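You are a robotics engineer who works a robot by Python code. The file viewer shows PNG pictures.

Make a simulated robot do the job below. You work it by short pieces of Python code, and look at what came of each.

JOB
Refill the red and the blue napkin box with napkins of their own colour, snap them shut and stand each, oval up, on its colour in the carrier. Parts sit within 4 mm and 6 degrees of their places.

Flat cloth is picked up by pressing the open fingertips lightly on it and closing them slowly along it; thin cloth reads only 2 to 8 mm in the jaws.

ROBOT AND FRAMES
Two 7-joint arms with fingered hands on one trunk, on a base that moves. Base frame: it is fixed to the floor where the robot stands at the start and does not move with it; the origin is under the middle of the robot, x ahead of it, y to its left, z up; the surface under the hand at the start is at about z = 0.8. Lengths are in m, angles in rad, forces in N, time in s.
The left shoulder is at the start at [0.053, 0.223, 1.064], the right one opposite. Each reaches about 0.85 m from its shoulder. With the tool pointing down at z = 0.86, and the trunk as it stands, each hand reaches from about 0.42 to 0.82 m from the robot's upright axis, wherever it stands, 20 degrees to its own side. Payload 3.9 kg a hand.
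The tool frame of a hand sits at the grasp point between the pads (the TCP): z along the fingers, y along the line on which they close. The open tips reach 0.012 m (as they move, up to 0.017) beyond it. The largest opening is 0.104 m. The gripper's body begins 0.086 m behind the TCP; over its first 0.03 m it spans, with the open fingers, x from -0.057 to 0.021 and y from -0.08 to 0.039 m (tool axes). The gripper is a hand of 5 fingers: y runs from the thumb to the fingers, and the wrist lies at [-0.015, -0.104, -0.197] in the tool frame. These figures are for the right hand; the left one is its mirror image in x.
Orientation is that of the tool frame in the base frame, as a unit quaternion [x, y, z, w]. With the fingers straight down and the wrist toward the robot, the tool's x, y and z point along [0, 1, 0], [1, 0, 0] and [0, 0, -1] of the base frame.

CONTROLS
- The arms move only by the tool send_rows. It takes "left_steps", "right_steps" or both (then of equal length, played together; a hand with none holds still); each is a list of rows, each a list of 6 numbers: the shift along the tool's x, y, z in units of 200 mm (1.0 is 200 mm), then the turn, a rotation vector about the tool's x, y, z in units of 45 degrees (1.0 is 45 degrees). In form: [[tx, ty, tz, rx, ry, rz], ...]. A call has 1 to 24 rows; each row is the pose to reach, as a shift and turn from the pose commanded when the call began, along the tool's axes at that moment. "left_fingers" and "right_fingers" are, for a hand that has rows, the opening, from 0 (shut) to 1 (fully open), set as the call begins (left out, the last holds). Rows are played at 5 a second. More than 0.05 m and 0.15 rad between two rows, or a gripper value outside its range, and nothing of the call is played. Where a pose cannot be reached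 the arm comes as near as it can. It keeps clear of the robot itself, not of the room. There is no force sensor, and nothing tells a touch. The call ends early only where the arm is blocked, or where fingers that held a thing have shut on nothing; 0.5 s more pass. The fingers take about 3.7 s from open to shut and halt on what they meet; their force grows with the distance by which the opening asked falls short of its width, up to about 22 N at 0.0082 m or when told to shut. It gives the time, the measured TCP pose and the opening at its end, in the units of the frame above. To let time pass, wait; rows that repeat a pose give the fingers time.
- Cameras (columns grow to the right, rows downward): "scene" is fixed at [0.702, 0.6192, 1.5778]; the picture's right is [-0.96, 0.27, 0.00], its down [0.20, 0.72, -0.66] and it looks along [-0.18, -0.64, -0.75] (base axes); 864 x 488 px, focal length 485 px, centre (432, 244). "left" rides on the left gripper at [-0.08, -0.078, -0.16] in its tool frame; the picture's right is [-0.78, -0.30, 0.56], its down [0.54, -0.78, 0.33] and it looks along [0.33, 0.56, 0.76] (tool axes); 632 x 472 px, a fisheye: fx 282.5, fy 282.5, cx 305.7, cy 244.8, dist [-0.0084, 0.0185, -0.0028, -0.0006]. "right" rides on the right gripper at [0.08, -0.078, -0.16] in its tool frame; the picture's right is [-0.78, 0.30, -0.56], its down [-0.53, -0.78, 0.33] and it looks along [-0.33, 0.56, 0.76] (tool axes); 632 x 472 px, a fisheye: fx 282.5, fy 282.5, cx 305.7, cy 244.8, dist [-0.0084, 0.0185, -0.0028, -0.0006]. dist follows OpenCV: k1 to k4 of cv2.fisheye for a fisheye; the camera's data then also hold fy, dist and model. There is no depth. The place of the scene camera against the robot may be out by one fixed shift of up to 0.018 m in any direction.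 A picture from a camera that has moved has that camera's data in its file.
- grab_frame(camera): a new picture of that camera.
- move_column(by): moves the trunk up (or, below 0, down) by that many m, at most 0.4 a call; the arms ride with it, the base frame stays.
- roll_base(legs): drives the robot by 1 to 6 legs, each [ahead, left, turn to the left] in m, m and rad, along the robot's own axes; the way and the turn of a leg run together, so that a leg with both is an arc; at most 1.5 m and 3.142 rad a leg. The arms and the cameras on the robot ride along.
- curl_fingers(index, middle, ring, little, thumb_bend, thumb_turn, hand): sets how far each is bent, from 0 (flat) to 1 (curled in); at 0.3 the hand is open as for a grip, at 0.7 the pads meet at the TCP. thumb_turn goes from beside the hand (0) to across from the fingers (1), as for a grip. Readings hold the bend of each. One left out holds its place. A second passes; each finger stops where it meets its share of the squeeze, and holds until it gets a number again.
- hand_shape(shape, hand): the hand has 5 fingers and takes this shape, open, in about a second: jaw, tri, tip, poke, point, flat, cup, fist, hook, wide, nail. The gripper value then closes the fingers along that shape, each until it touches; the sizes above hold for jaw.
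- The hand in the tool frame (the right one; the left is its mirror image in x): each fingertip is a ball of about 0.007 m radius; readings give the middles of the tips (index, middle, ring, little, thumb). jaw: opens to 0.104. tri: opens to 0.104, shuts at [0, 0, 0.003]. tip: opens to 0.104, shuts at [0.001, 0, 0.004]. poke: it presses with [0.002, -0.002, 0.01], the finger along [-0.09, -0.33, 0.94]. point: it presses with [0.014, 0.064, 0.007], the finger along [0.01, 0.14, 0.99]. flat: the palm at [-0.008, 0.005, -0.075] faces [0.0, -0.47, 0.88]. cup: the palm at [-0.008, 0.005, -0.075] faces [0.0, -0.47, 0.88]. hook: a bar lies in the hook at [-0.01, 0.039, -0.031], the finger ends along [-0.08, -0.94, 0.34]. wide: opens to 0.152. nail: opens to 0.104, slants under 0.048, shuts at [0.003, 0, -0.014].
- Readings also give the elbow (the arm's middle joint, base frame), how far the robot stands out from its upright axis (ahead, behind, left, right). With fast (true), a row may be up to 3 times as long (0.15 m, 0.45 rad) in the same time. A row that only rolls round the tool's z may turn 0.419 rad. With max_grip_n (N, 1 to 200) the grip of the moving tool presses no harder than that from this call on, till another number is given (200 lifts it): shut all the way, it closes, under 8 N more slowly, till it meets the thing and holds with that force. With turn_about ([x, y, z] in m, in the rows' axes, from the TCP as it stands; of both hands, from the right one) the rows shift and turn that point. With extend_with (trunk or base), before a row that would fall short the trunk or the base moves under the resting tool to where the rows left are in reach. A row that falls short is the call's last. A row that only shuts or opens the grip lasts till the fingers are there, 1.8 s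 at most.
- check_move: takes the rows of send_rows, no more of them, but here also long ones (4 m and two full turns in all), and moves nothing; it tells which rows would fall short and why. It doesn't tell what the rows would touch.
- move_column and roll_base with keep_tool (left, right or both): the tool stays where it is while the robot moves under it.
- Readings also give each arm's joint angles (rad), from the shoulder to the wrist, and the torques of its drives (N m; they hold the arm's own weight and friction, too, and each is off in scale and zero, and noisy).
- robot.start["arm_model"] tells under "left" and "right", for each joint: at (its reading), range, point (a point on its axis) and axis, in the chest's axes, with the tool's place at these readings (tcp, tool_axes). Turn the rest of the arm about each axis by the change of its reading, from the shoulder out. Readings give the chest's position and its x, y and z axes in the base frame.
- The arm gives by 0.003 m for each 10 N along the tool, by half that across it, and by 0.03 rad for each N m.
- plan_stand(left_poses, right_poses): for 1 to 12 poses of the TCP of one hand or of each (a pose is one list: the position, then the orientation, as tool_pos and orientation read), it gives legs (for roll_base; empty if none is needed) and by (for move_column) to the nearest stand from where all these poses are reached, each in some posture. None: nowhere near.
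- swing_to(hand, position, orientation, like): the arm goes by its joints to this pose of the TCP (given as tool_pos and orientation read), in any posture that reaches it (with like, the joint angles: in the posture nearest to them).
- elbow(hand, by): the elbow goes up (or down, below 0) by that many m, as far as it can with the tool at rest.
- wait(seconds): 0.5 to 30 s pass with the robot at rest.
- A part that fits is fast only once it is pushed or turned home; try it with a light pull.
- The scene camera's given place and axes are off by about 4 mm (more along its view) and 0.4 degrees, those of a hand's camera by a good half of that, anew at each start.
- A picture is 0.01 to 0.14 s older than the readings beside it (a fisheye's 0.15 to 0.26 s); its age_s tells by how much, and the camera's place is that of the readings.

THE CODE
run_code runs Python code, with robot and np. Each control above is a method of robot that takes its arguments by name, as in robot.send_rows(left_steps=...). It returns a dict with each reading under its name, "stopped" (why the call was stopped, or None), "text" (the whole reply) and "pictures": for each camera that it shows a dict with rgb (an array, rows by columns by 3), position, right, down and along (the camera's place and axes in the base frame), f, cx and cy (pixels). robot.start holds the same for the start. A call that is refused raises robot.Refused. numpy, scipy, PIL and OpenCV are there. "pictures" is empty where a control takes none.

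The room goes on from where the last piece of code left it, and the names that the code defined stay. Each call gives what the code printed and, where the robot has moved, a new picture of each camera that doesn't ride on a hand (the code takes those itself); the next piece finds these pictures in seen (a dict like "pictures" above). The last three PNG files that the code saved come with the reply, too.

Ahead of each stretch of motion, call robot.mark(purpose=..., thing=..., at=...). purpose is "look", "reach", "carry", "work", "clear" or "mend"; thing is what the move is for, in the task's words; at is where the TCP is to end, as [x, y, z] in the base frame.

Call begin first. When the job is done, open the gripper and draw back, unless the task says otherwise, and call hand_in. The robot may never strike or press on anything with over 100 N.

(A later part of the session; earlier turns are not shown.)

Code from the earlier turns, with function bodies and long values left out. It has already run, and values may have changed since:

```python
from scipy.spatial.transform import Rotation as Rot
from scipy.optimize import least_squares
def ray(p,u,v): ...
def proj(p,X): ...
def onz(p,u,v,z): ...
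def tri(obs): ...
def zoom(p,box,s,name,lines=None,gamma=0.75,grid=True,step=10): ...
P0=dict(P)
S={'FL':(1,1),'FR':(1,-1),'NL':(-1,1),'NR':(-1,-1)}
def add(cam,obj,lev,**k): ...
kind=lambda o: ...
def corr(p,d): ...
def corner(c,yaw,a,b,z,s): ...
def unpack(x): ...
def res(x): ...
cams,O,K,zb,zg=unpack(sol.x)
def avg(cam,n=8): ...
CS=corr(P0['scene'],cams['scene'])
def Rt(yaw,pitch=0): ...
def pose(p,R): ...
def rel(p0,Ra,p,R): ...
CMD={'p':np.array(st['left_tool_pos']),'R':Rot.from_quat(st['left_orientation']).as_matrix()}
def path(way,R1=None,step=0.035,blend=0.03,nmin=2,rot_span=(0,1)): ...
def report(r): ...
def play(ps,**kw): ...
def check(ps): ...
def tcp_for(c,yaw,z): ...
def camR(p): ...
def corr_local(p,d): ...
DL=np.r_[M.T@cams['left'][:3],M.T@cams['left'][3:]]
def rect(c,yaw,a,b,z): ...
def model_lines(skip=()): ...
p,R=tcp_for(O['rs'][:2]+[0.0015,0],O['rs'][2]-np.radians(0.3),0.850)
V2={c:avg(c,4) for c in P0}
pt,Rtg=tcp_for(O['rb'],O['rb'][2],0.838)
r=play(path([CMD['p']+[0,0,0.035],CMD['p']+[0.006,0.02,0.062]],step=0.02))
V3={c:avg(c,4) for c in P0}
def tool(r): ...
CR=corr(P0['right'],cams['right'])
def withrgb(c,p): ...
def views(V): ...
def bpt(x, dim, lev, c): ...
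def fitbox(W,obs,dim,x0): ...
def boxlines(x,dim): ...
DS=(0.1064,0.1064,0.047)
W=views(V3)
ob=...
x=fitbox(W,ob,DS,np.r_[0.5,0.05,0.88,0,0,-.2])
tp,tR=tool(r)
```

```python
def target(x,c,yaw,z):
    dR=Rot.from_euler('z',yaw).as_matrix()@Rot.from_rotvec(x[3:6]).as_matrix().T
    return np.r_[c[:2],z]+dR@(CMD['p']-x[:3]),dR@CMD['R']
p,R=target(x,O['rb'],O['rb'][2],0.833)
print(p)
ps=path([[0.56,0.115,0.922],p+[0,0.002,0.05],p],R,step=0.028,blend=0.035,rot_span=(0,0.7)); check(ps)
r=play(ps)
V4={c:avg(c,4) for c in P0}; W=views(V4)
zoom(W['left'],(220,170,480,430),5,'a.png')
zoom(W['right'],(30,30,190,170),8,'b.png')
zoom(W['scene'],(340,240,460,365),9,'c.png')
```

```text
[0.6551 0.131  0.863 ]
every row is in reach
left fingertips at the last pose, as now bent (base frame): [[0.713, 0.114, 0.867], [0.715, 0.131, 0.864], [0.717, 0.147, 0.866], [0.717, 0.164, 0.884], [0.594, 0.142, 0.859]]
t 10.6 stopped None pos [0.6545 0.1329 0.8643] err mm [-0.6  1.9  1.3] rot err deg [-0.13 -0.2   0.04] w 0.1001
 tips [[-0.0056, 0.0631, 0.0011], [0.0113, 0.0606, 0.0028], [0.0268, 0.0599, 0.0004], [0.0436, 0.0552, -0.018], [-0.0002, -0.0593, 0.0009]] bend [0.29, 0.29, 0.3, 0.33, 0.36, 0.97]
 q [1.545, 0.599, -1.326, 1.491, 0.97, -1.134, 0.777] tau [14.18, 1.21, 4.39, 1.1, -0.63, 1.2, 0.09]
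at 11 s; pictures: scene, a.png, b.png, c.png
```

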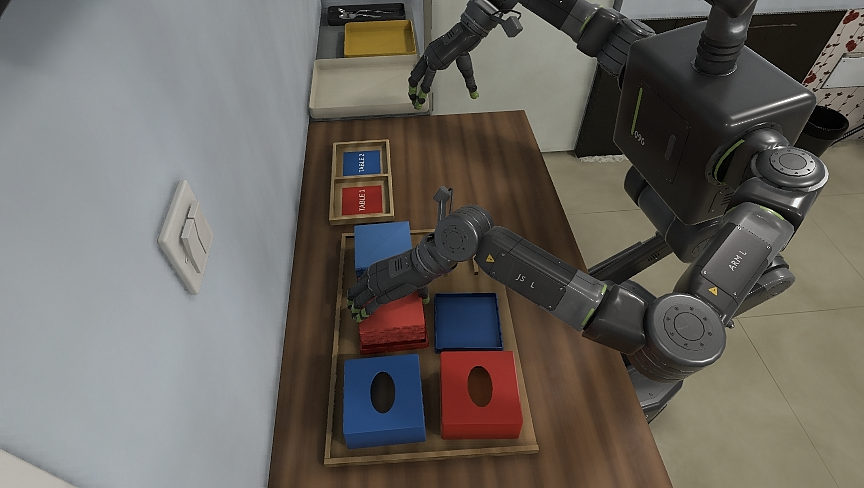

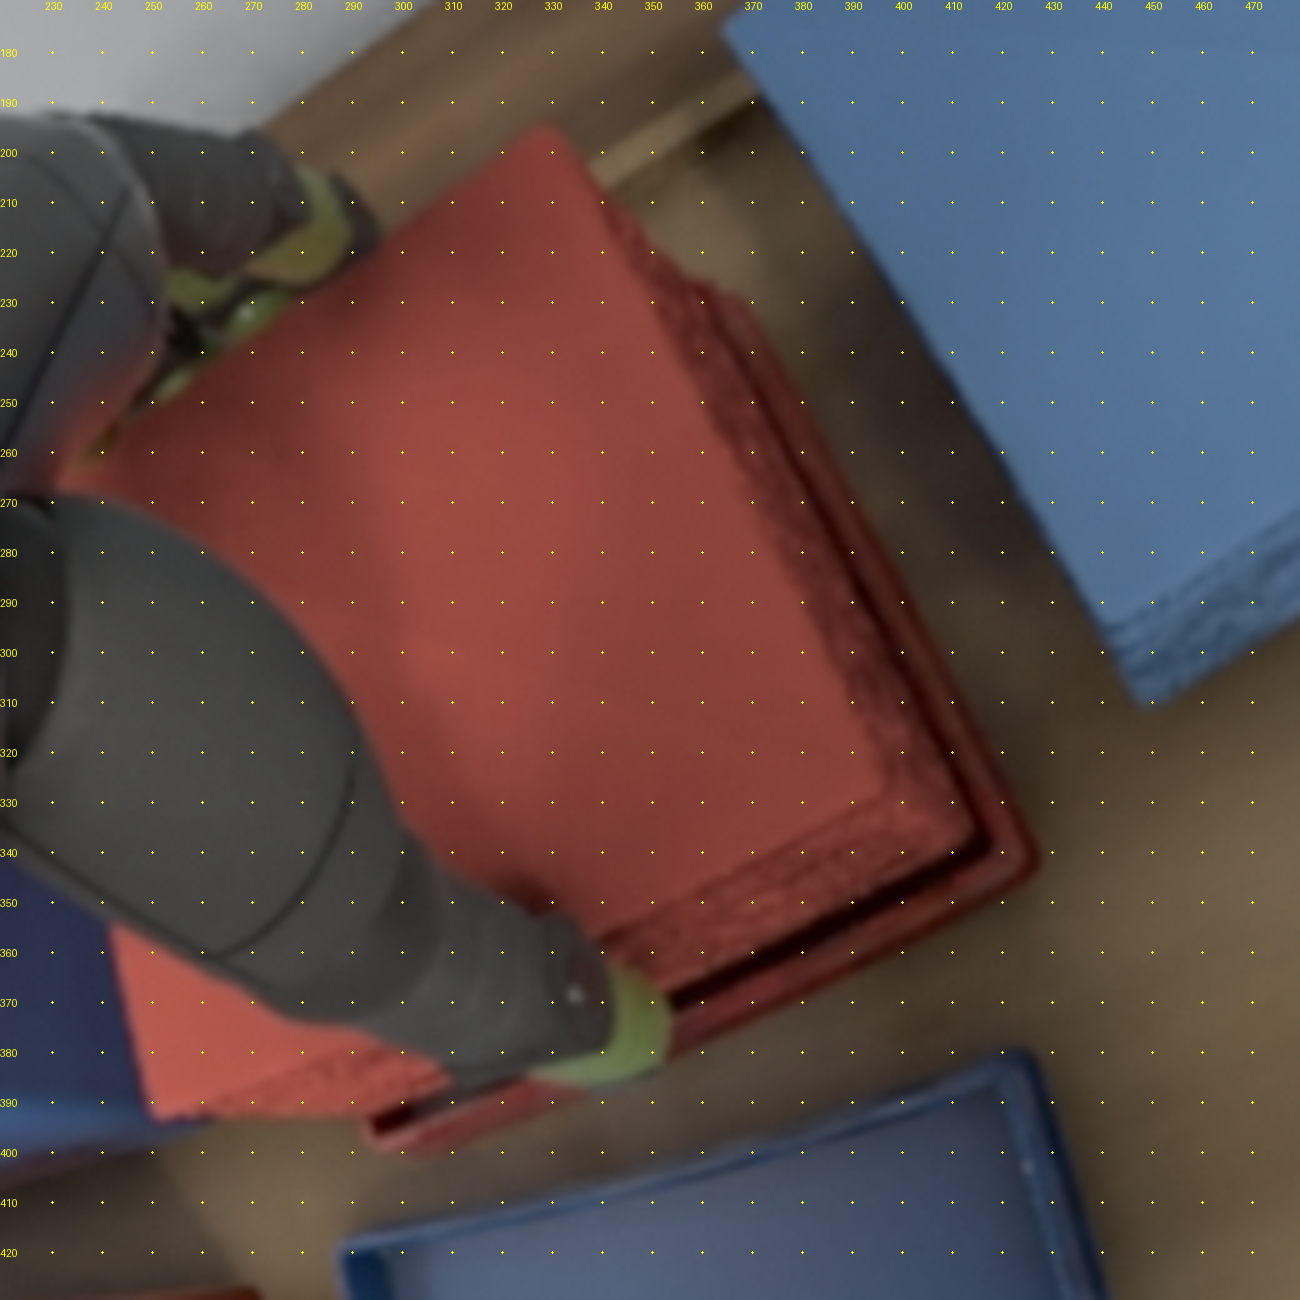

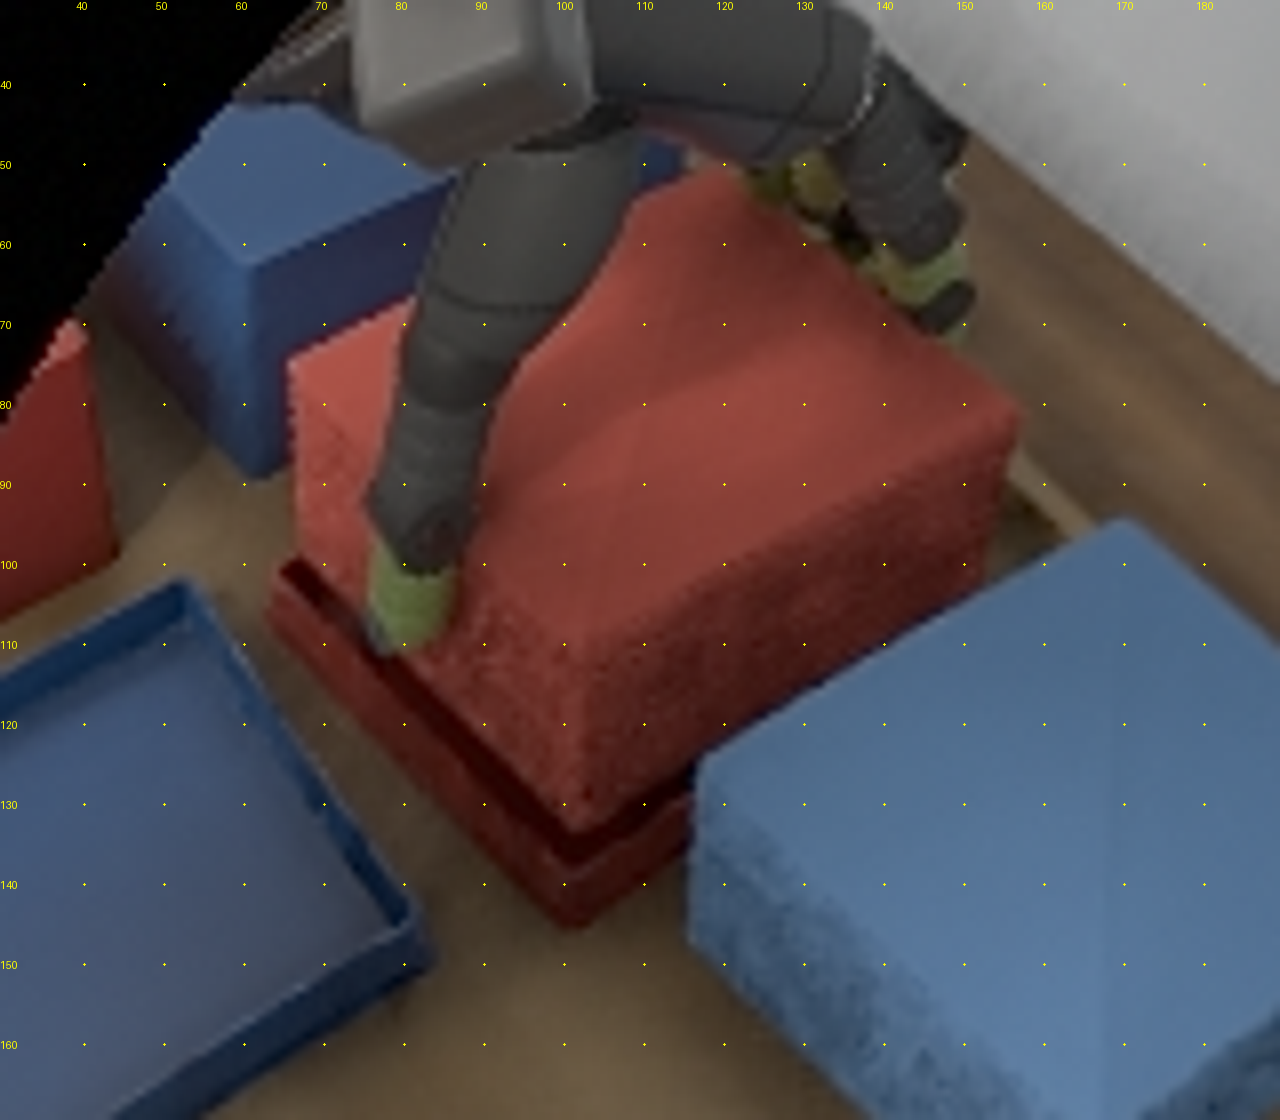

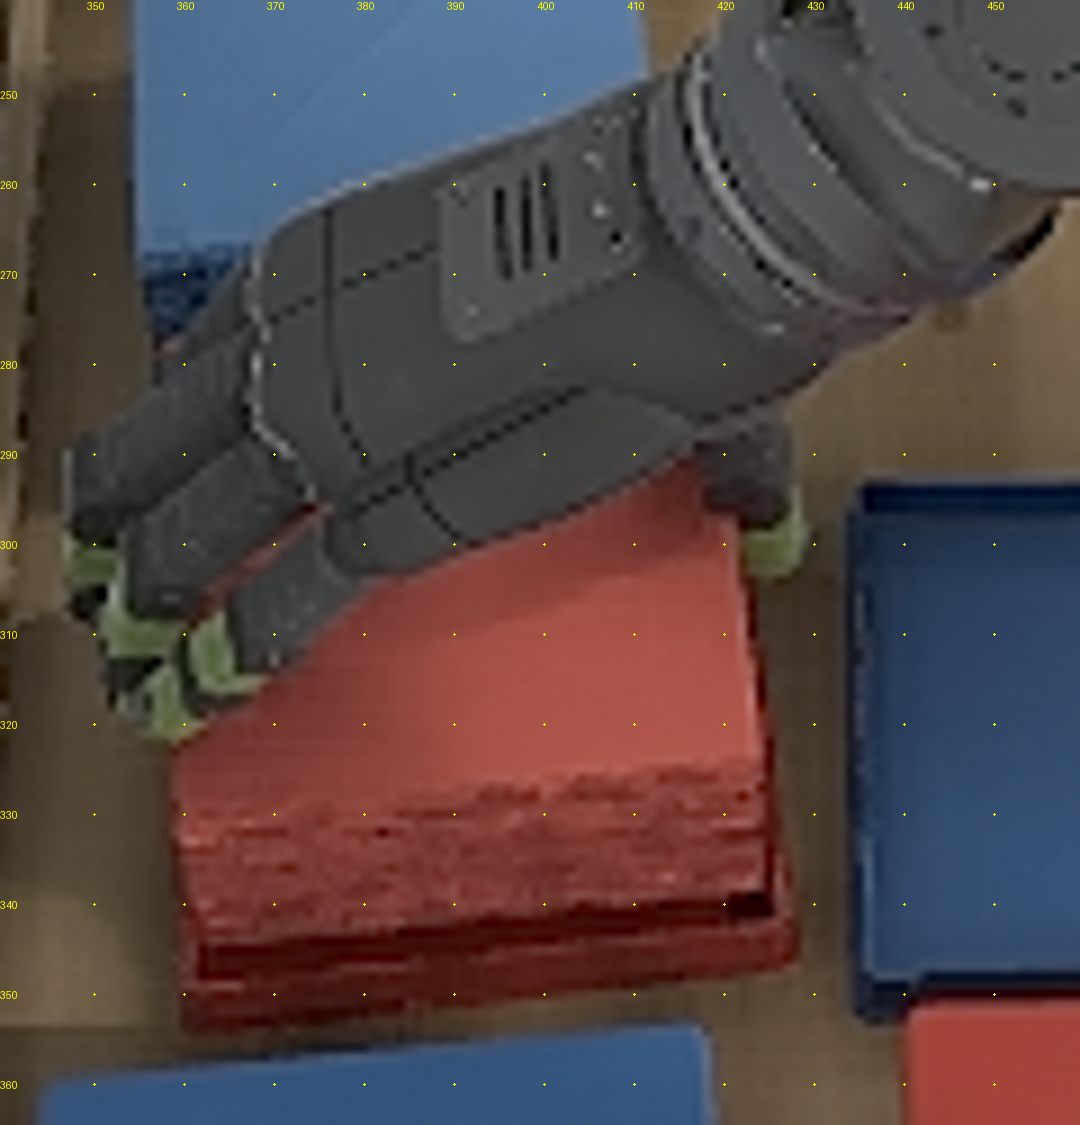

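```python
ob={'left':dict(tFR=(328.5,193.5),tNR=(396,327.5),tNL=(250,393.3),bNR=(414,336),bNL=(294,392.8)),
'right':dict(tFL=(119.5,49.5),tFR=(157.3,80.3),tNL=(65.3,74.3),tNR=(102,109),bNL=(66.7,99.3),bNR=(101.3,134)),
'scene':dict(tFL=(358.5,329),tNL=(424.7,323),bFL=(361,344.7),bNL=(424.5,338.3))}
x=fitbox(W,ob,DS,np.r_[0.65,0.14,0.83,0,0,-.15])
def loc(X,o): return np.r_[Rot.from_euler('z',-O[o][2]).apply(np.r_[X[:2]-O[o][:2],0])[:2]*1000,X[2]*1000].round(1)
for n,d in {'stack bNR':{'left':(414,336),'right':(101.3,134)},'stack bNL':{'left':(294,392.8),'right':(66.7,99.3),'scene':(424.5,338.3)},
 'rim in NR':{'left':(418,339.3),'right':(101,138)},'rim in NL':{'left':(294.5,397),'right':(64.5,101),'scene':(425.7,341.3)},
 'base NR':{'left':(427.7,342.5),'right':(101,145.7)},'base NL':{'left':(302.5,401.7),'right':(63,106),'scene':(428.2,346.7)}}.items():
    X,e=tri([(W[c],*uv) for c,uv in d.items()]); z={'s':x[2],'r':0.8241,'b':0.810}[n[0]]
    print(n,loc(X,'rb'),e,'left only',loc(onz(W['left'],*d['left'],z),'rb'))
print(loc(x[:3],'rb'), loc(onz(W['left'],368,229,.81),'rb'))
Ls=boxlines(x,DS)+[rect(O['rb'],O['rb'][2],.110,.110,.8241),rect(O['rb'],O['rb'][2],.1166,.1166,.810)]
zoom(W['left'],(270,190,450,420),6,'a.png',Ls,gamma=.55,grid=False)
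```

```text
bottom centre [0.6582 0.1376 0.834 ] yaw,pitch,roll [-8.87 -0.43 -1.32] rms 0.81
[ 0.1 -0.7 -0.2 -0.5  0.4  0.5  1.1  0.  -2.   0.2 -0.1  0.4 -0.3  0.1 -0.6  0.6 -0.8  1.4 -0.3 -1.7  0.2 -1.2 -0.2  1.3 -1.1  1.1  0.2 -0.4 -0.8
 -0.1]
stack bNR [-51.4 -51.6 830. ] [array([-0. ,  0.4]), array([ 0.2, -0.1])] left only [-52.  -52.3 834. ]
stack bNL [-52.6  52.3 830.1] [array([0.7, 0.6]), array([-0.2, -0.3]), array([-0.5, -0. ])] left only [-52.7  50.3 834. ]
rim in NR [-53.  -52.4 822.4] [array([-0. , -0.2]), array([-0.,  0.])] left only [-53.5 -52.6 824.1]
rim in NL [-54.9  55.9 825.5] [array([0.7, 0.1]), array([-0.1, -0.4]), array([-0.1,  0.1])] left only [-54.3  57.6 824.1]
base NR [-56.4 -56.5 810.1] [array([-0. , -0.4]), array([-0.1,  0. ])] left only [-56.7 -56.3 810. ]
base NL [-58.3  59.  812.5] [array([-0.3, -0.4]), array([-0.5,  0.3]), array([-0.4, -0.2])] left only [-58.3  60.4 810. ]
[  1.   -0.2 834. ] [ 59.2 -56.9 810. ]
at 11 s; pictures: a.png
```

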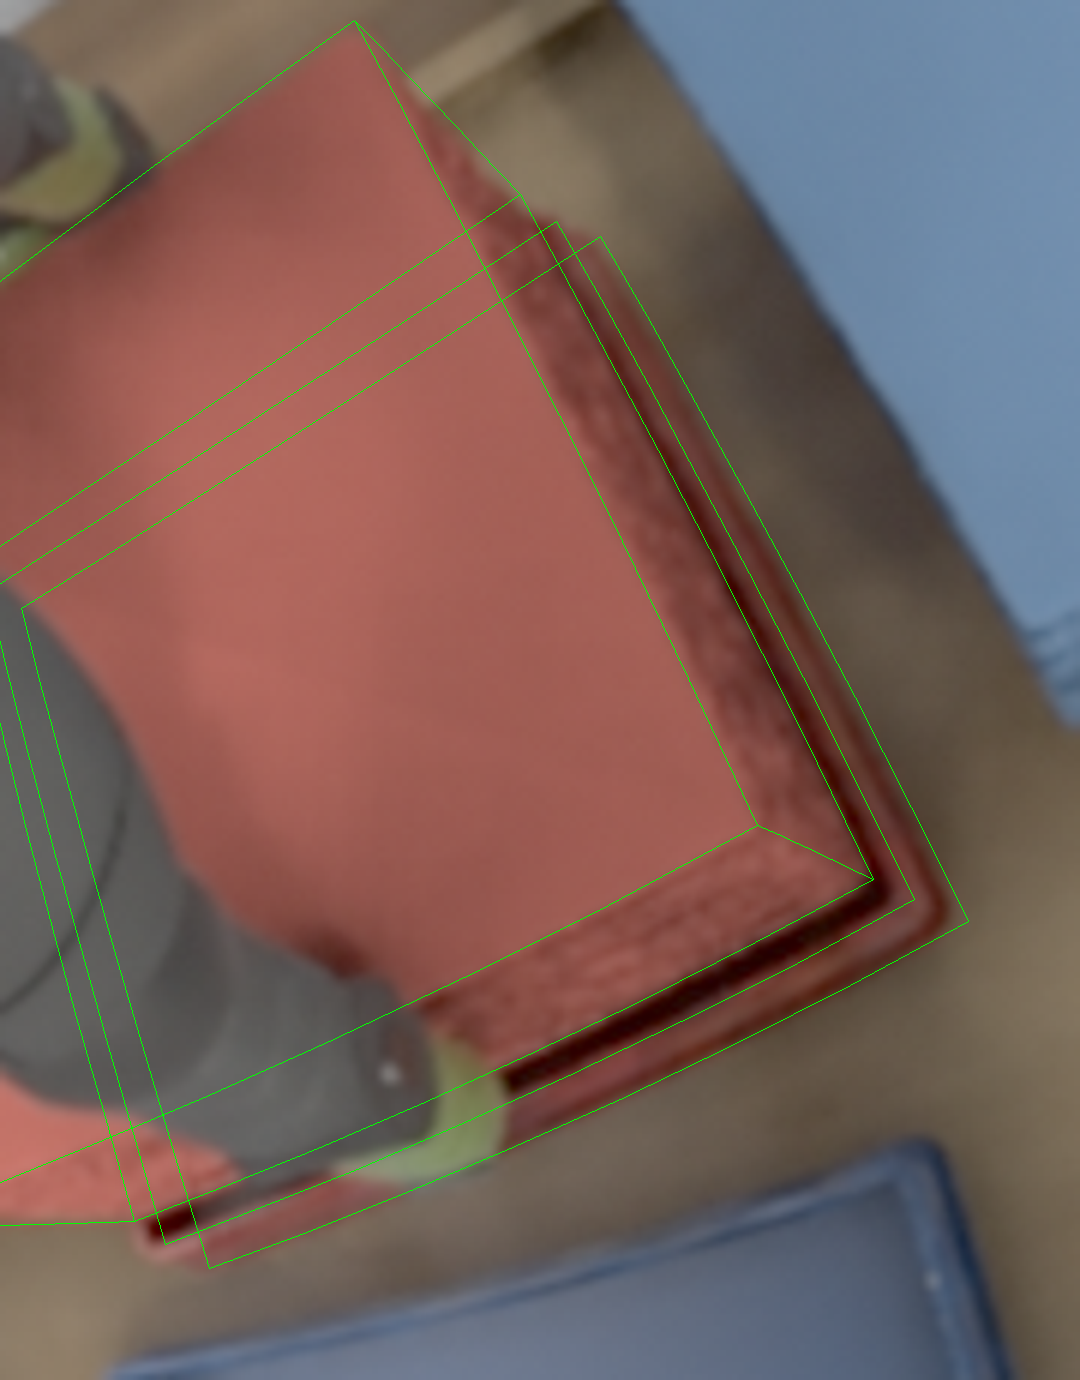

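```python
def nudge(x,d,rot=(0,0,0),yaw=0):
    Z=Rot.from_euler('z',yaw); dR=Rot.from_rotvec(Z.apply(np.radians(rot))).as_matrix()
    return x[:3]+Z.apply(d)+dR@(CMD['p']-x[:3]),dR@CMD['R']
p,R=nudge(x,[-0.0003,0.0013,0],(0.9,0.2,0.3),O['rb'][2])
r=play([(p-[0,0,dz],R) for dz in(0.002,0.005,0.009,0.013,0.017,0.020,0.0215)])
V5={c:avg(c,4) for c in P0}; W=views(V5)
zoom(W['left'],(220,170,480,430),5,'a.png')
zoom(W['right'],(30,30,190,170),8,'b.png')
zoom(W['scene'],(340,240,460,365),9,'c.png')
```

```text
t 12.4 stopped None pos [0.6552 0.1329 0.8458] err mm [0.1 1.  4.4] rot err deg [-0.01 -0.26  0.25] w 0.0996
 tips [[-0.0061, 0.0637, -0.0006], [0.0113, 0.0606, 0.0028], [0.0268, 0.0599, 0.0004], [0.0425, 0.0563, -0.0184], [0.0003, -0.0582, 0.0014]] bend [0.28, 0.29, 0.3, 0.32, 0.36, 0.97]
 q [1.517, 0.585, -1.339, 1.478, 0.929, -1.122, 0.794] tau [11.59, -0.15, 2.88, 0.71, -0.1, 0.67, 0.05]
at 12 s; pictures: scene, a.png, b.png, c.png
```

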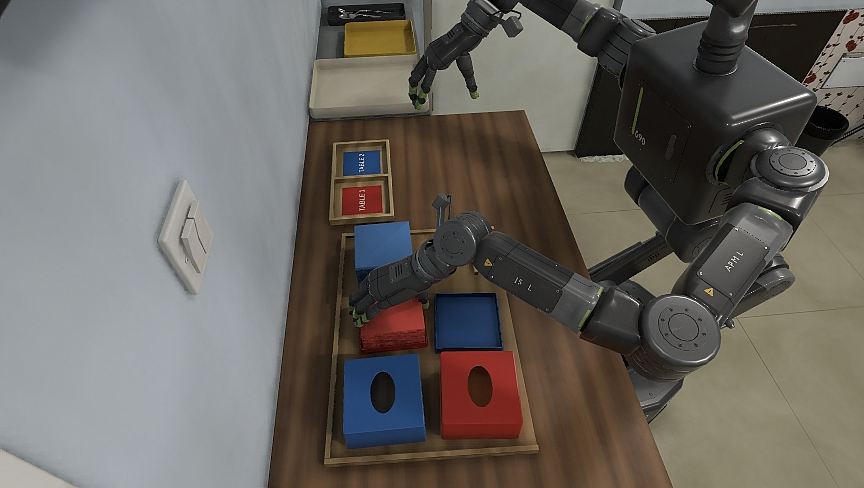

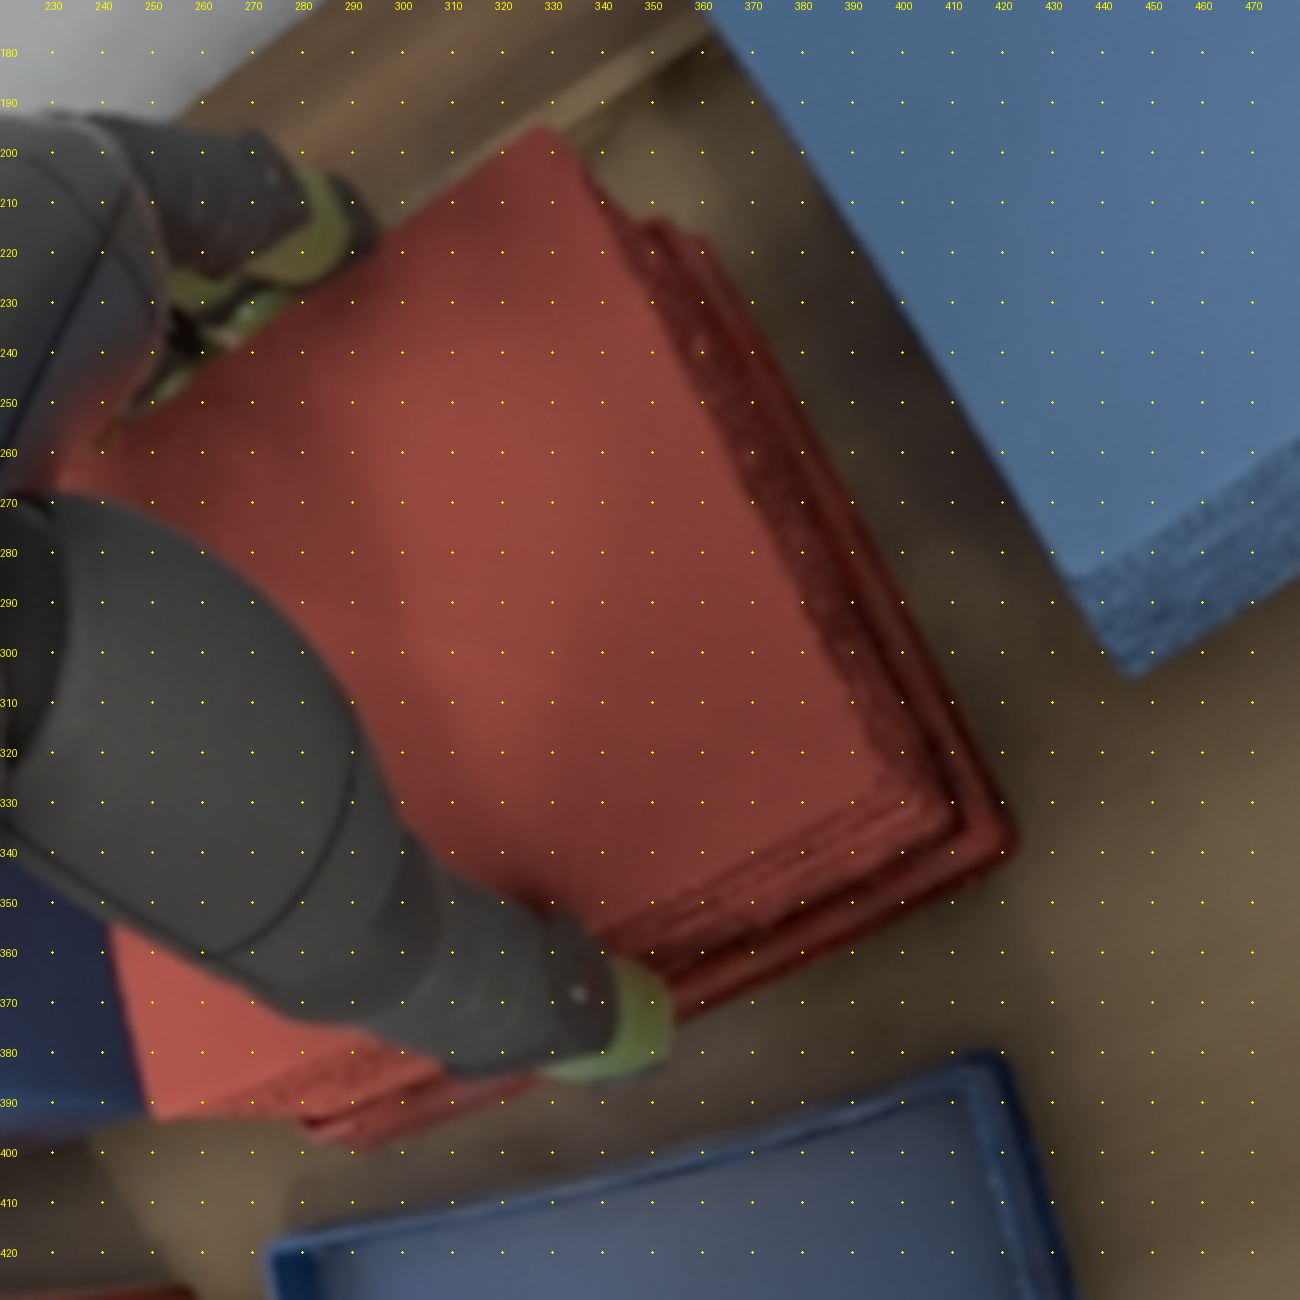

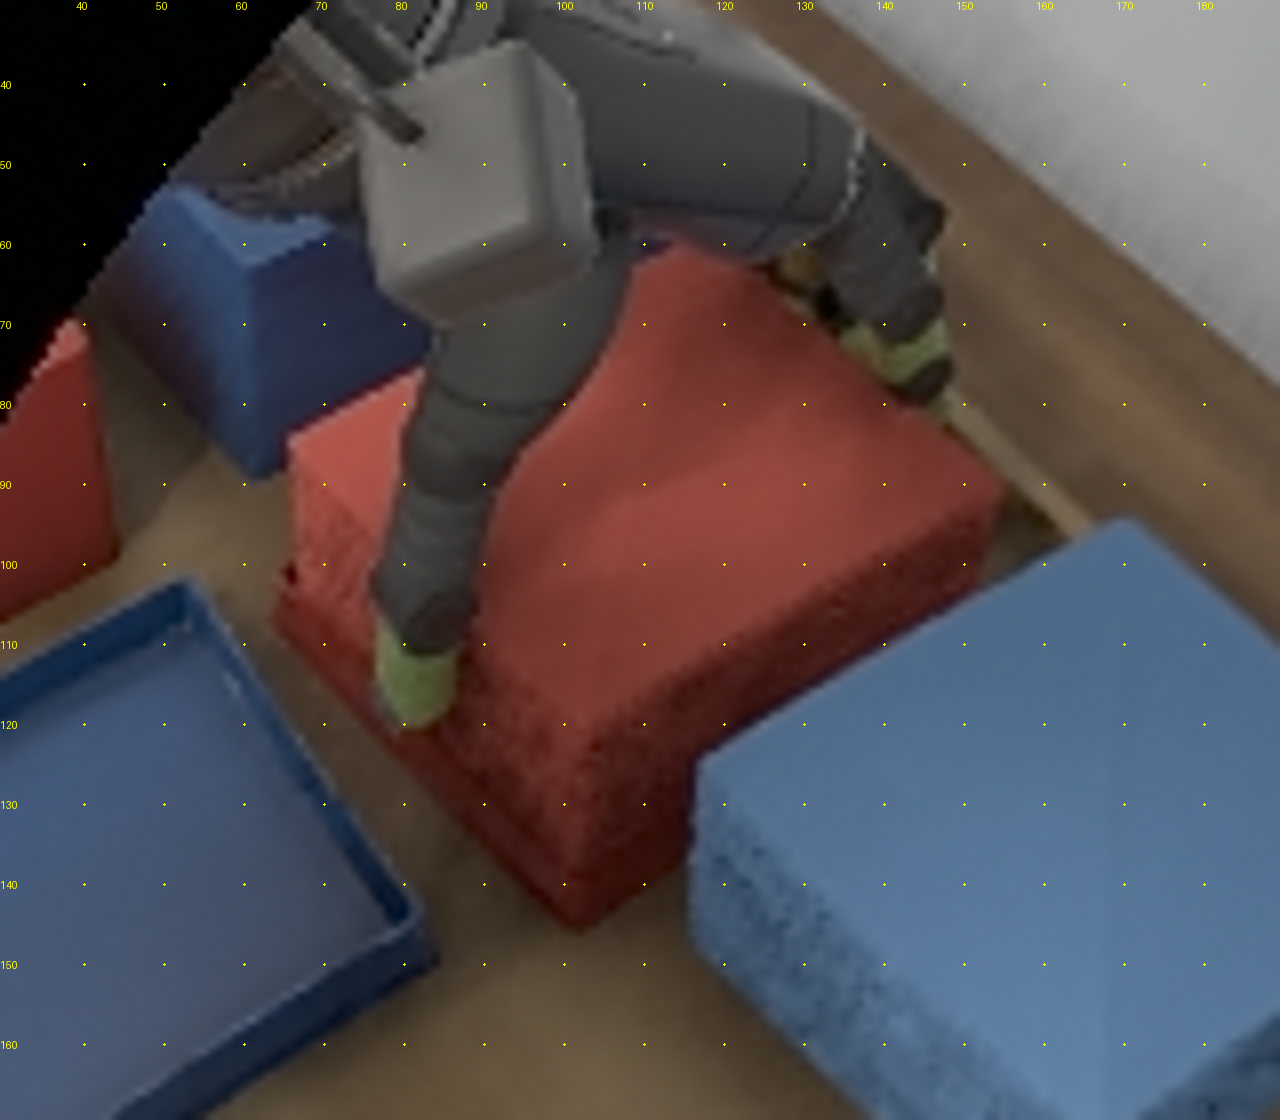

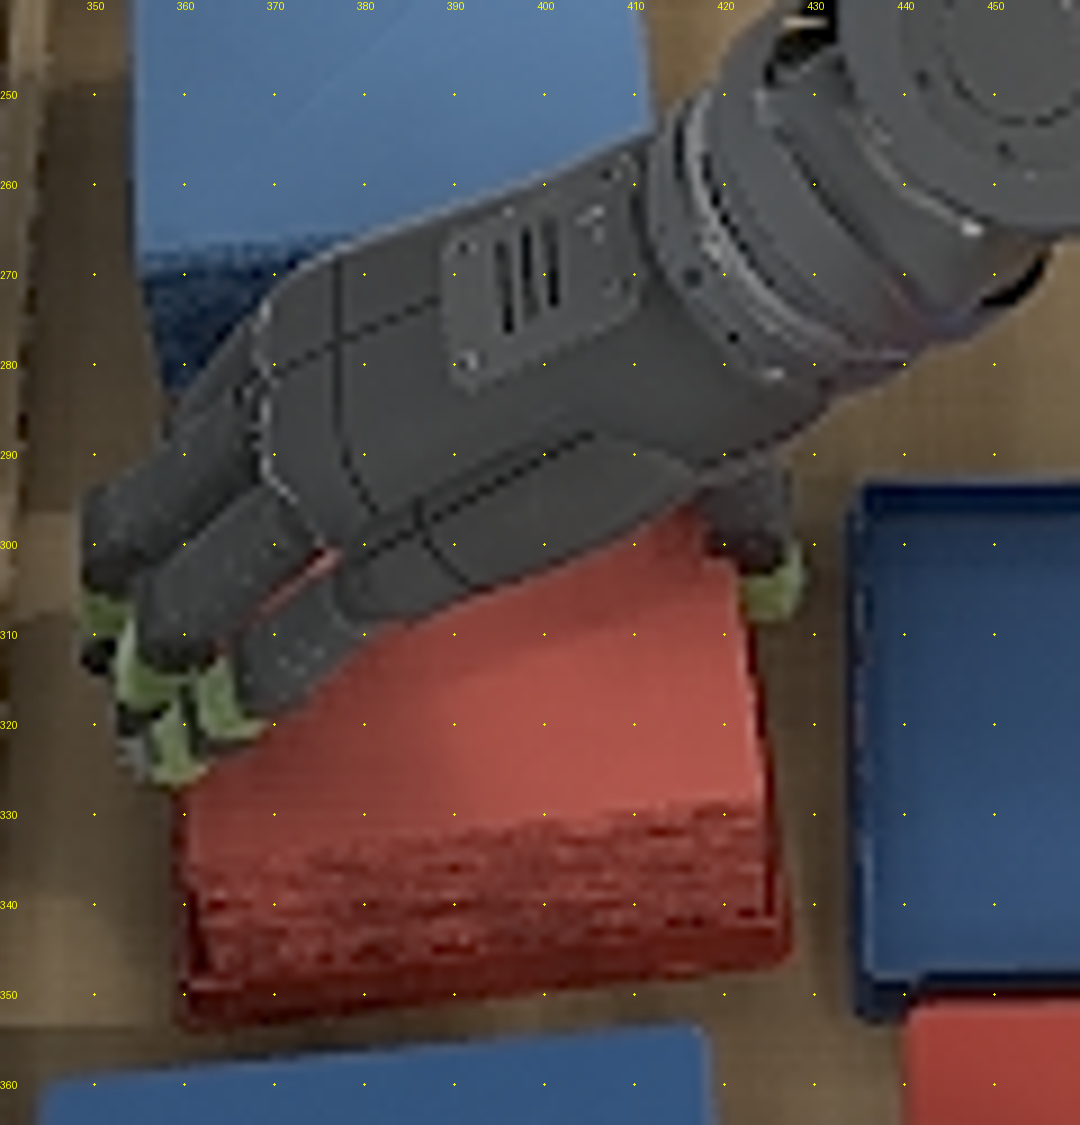

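```python
robot.mark(purpose='clear',thing='red napkins',at=list(map(float,CMD['p']+[0,0,0.002])))
r=play([(CMD['p']+[0,0,0.002],CMD['R'])],left_fingers=0.85)
p,R=tcp_for(O['rc'],O['rc'][2],0.886)
robot.mark(purpose='reach',thing='red box cover',at=[float(p[0]),float(p[1]),0.856])
ps=path([np.r_[CMD['p'][:2],0.925],np.r_[p[:2],0.925],p],R,step=0.032,blend=0.035,rot_span=(0.12,0.85))
if r['left_width']>0.122:
    r=play(ps)
V6={c:avg(c,4) for c in P0}; W=views(V6)
zoom(W['left'],(180,60,580,460),3,'a.png',model_lines(('rs','tr')),grid=False)
zoom(W['right'],(30,30,190,170),8,'b.png')
zoom(W['scene'],(340,260,560,450),6,'c.png')
```

```text
t 13.1 stopped None pos [0.6558 0.1328 0.8445] err mm [0.7 0.9 1.1] rot err deg [ 0.1  -0.03  0.18] w 0.1103
 tips [[-0.0058, 0.0662, -0.0008], [0.0111, 0.0626, 0.0004], [0.028, 0.062, -0.0014], [0.0419, 0.0573, -0.0196], [-0.0008, -0.0632, 0.0002]] bend [0.27, 0.28, 0.28, 0.31, 0.34, 0.97]
 q [1.518, 0.585, -1.339, 1.477, 0.932, -1.126, 0.791] tau [13.22, 0.79, 4.1, 1.01, -0.55, 0.9, 0.02]
at 14 s; pictures: scene, a.png, b.png, c.png
```

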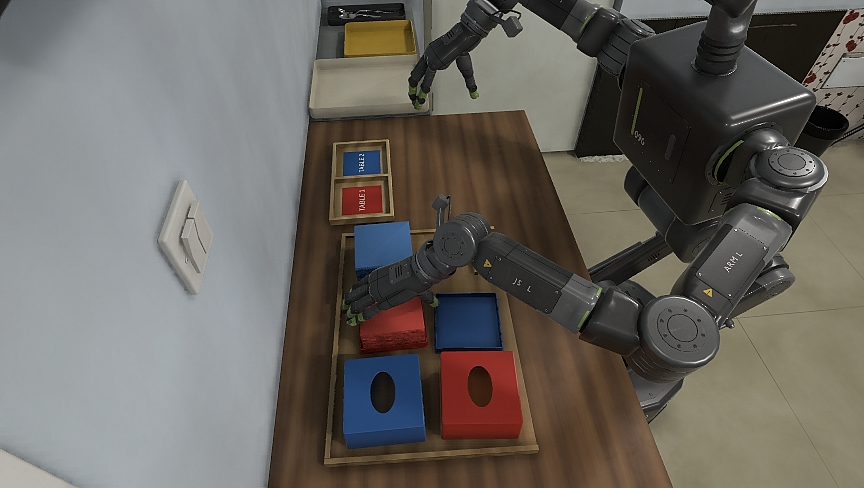

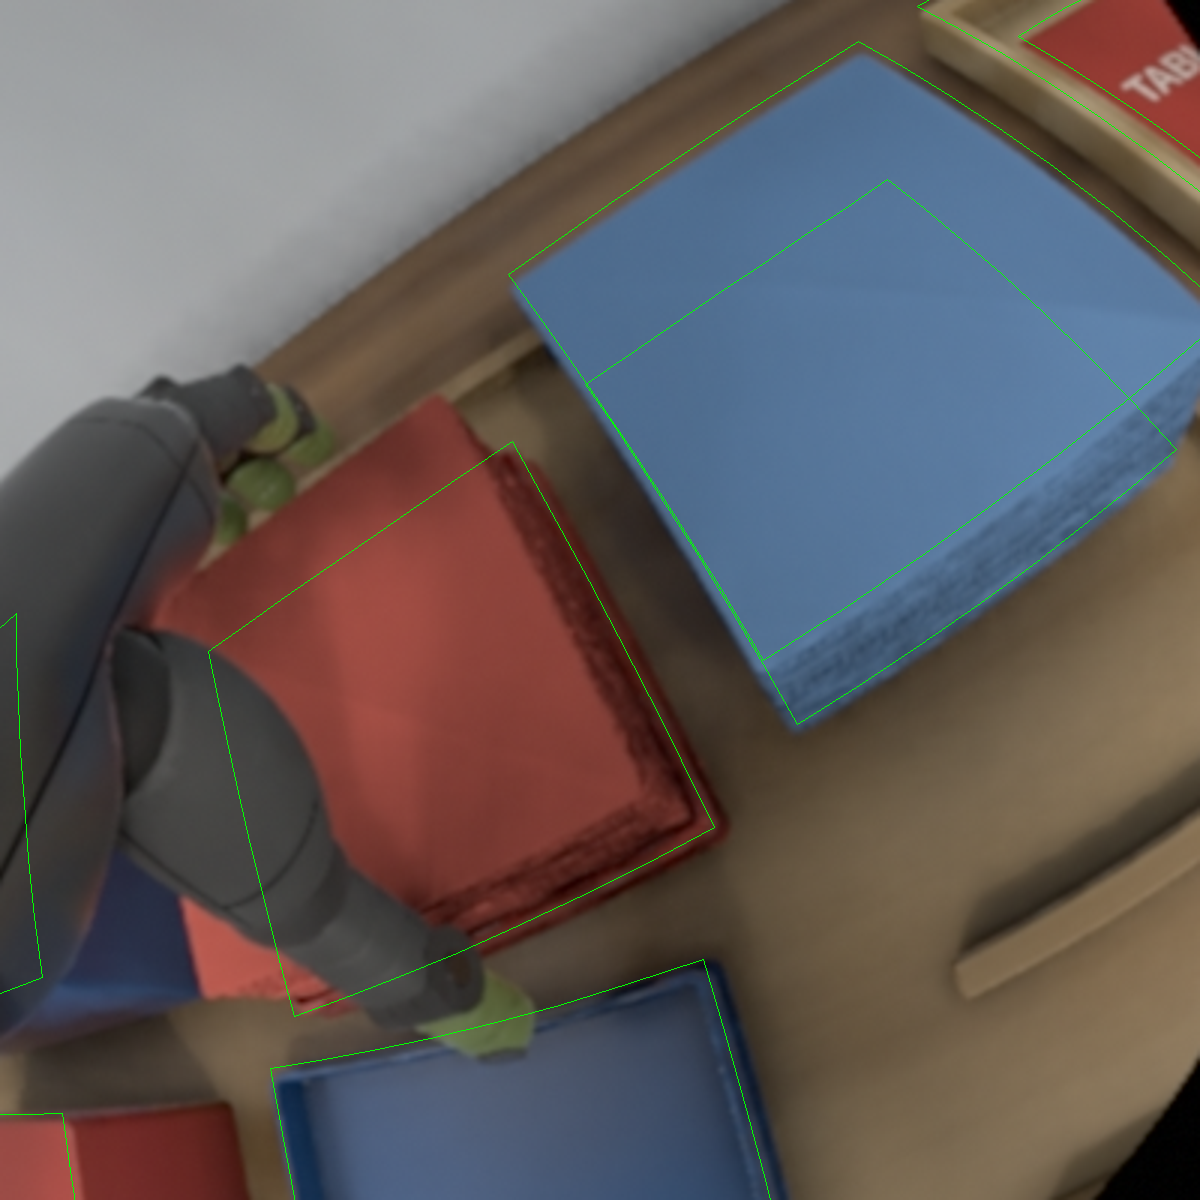

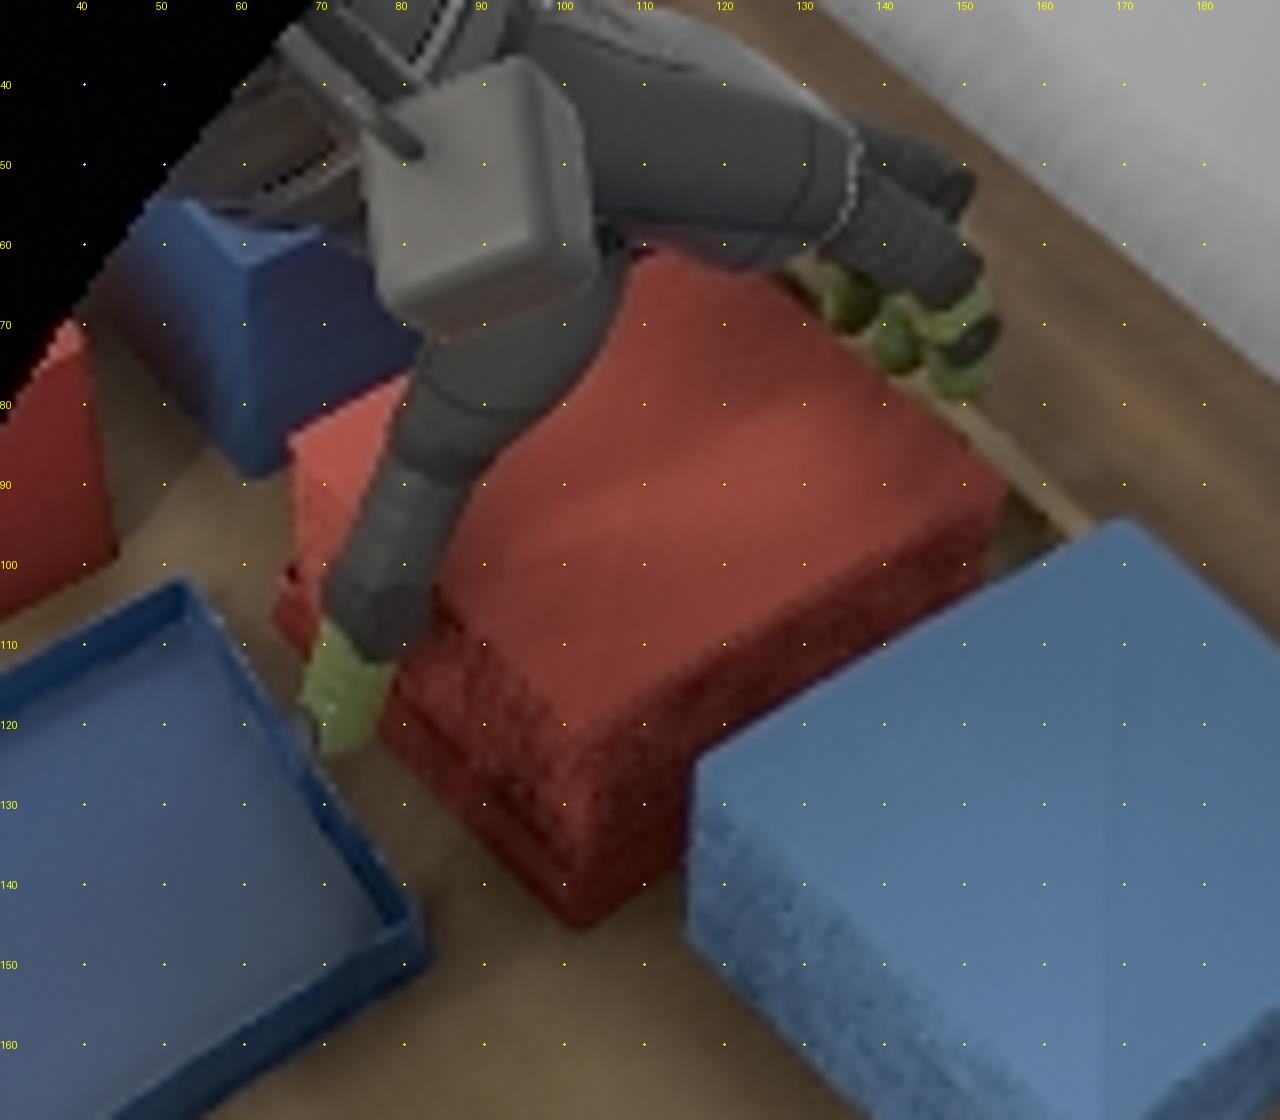

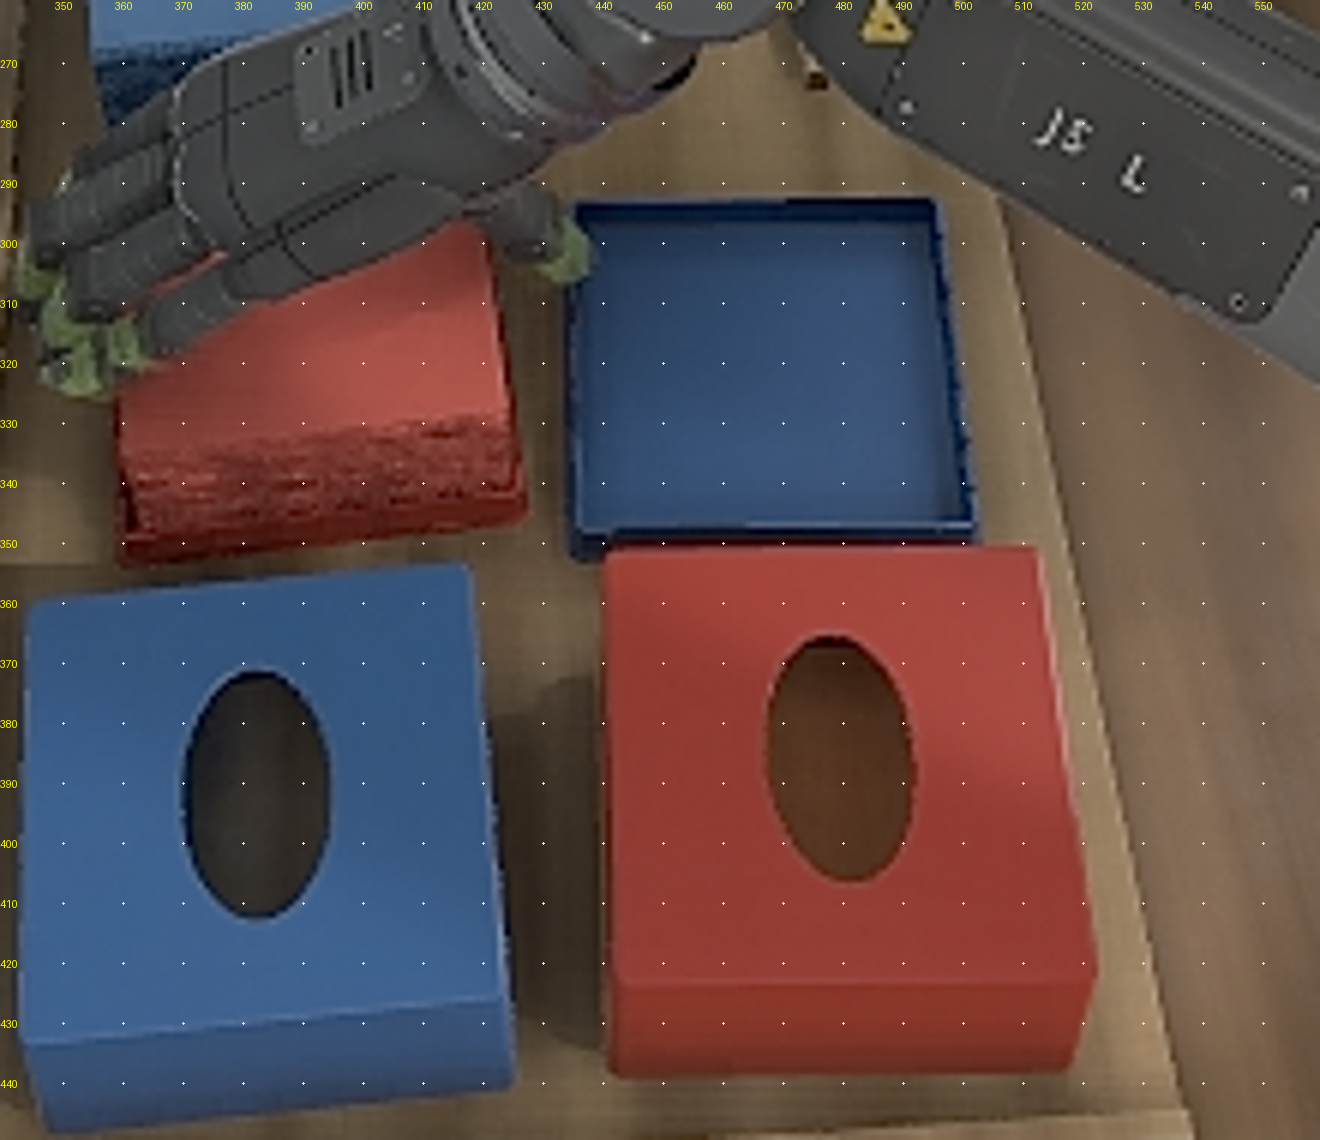

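```python
r=play(ps,left_fingers=0.86)
V6={c:avg(c,4) for c in P0}; W=views(V6)
zoom(W['left'],(180,60,580,460),3,'a.png',model_lines(('rs','tr')),grid=False)
zoom(W['left'],(330,90,560,420),4,'b.png')
zoom(W['scene'],(340,260,560,450),6,'c.png')
```

```text
t 17.4 stopped None pos [0.5594 0.3113 0.8866] err mm [ 2.2 -2.8  0.6] rot err deg [-0.14  0.18  0.11] w 0.131
 tips [[-0.0063, 0.0722, -0.0064], [0.0117, 0.072, -0.0044], [0.0283, 0.073, -0.0075], [0.0419, 0.0652, -0.0261], [-0.0002, -0.0724, -0.0061]] bend [0.23, 0.23, 0.21, 0.17, 0.0, 1.0]
 q [1.499, 1.131, -1.218, 1.78, 1.267, -1.134, 0.407] tau [10.01, 1.67, 5.26, 0.46, -0.4, 1.11, 0.1]
at 17 s; pictures: scene, a.png, b.png, c.png
```

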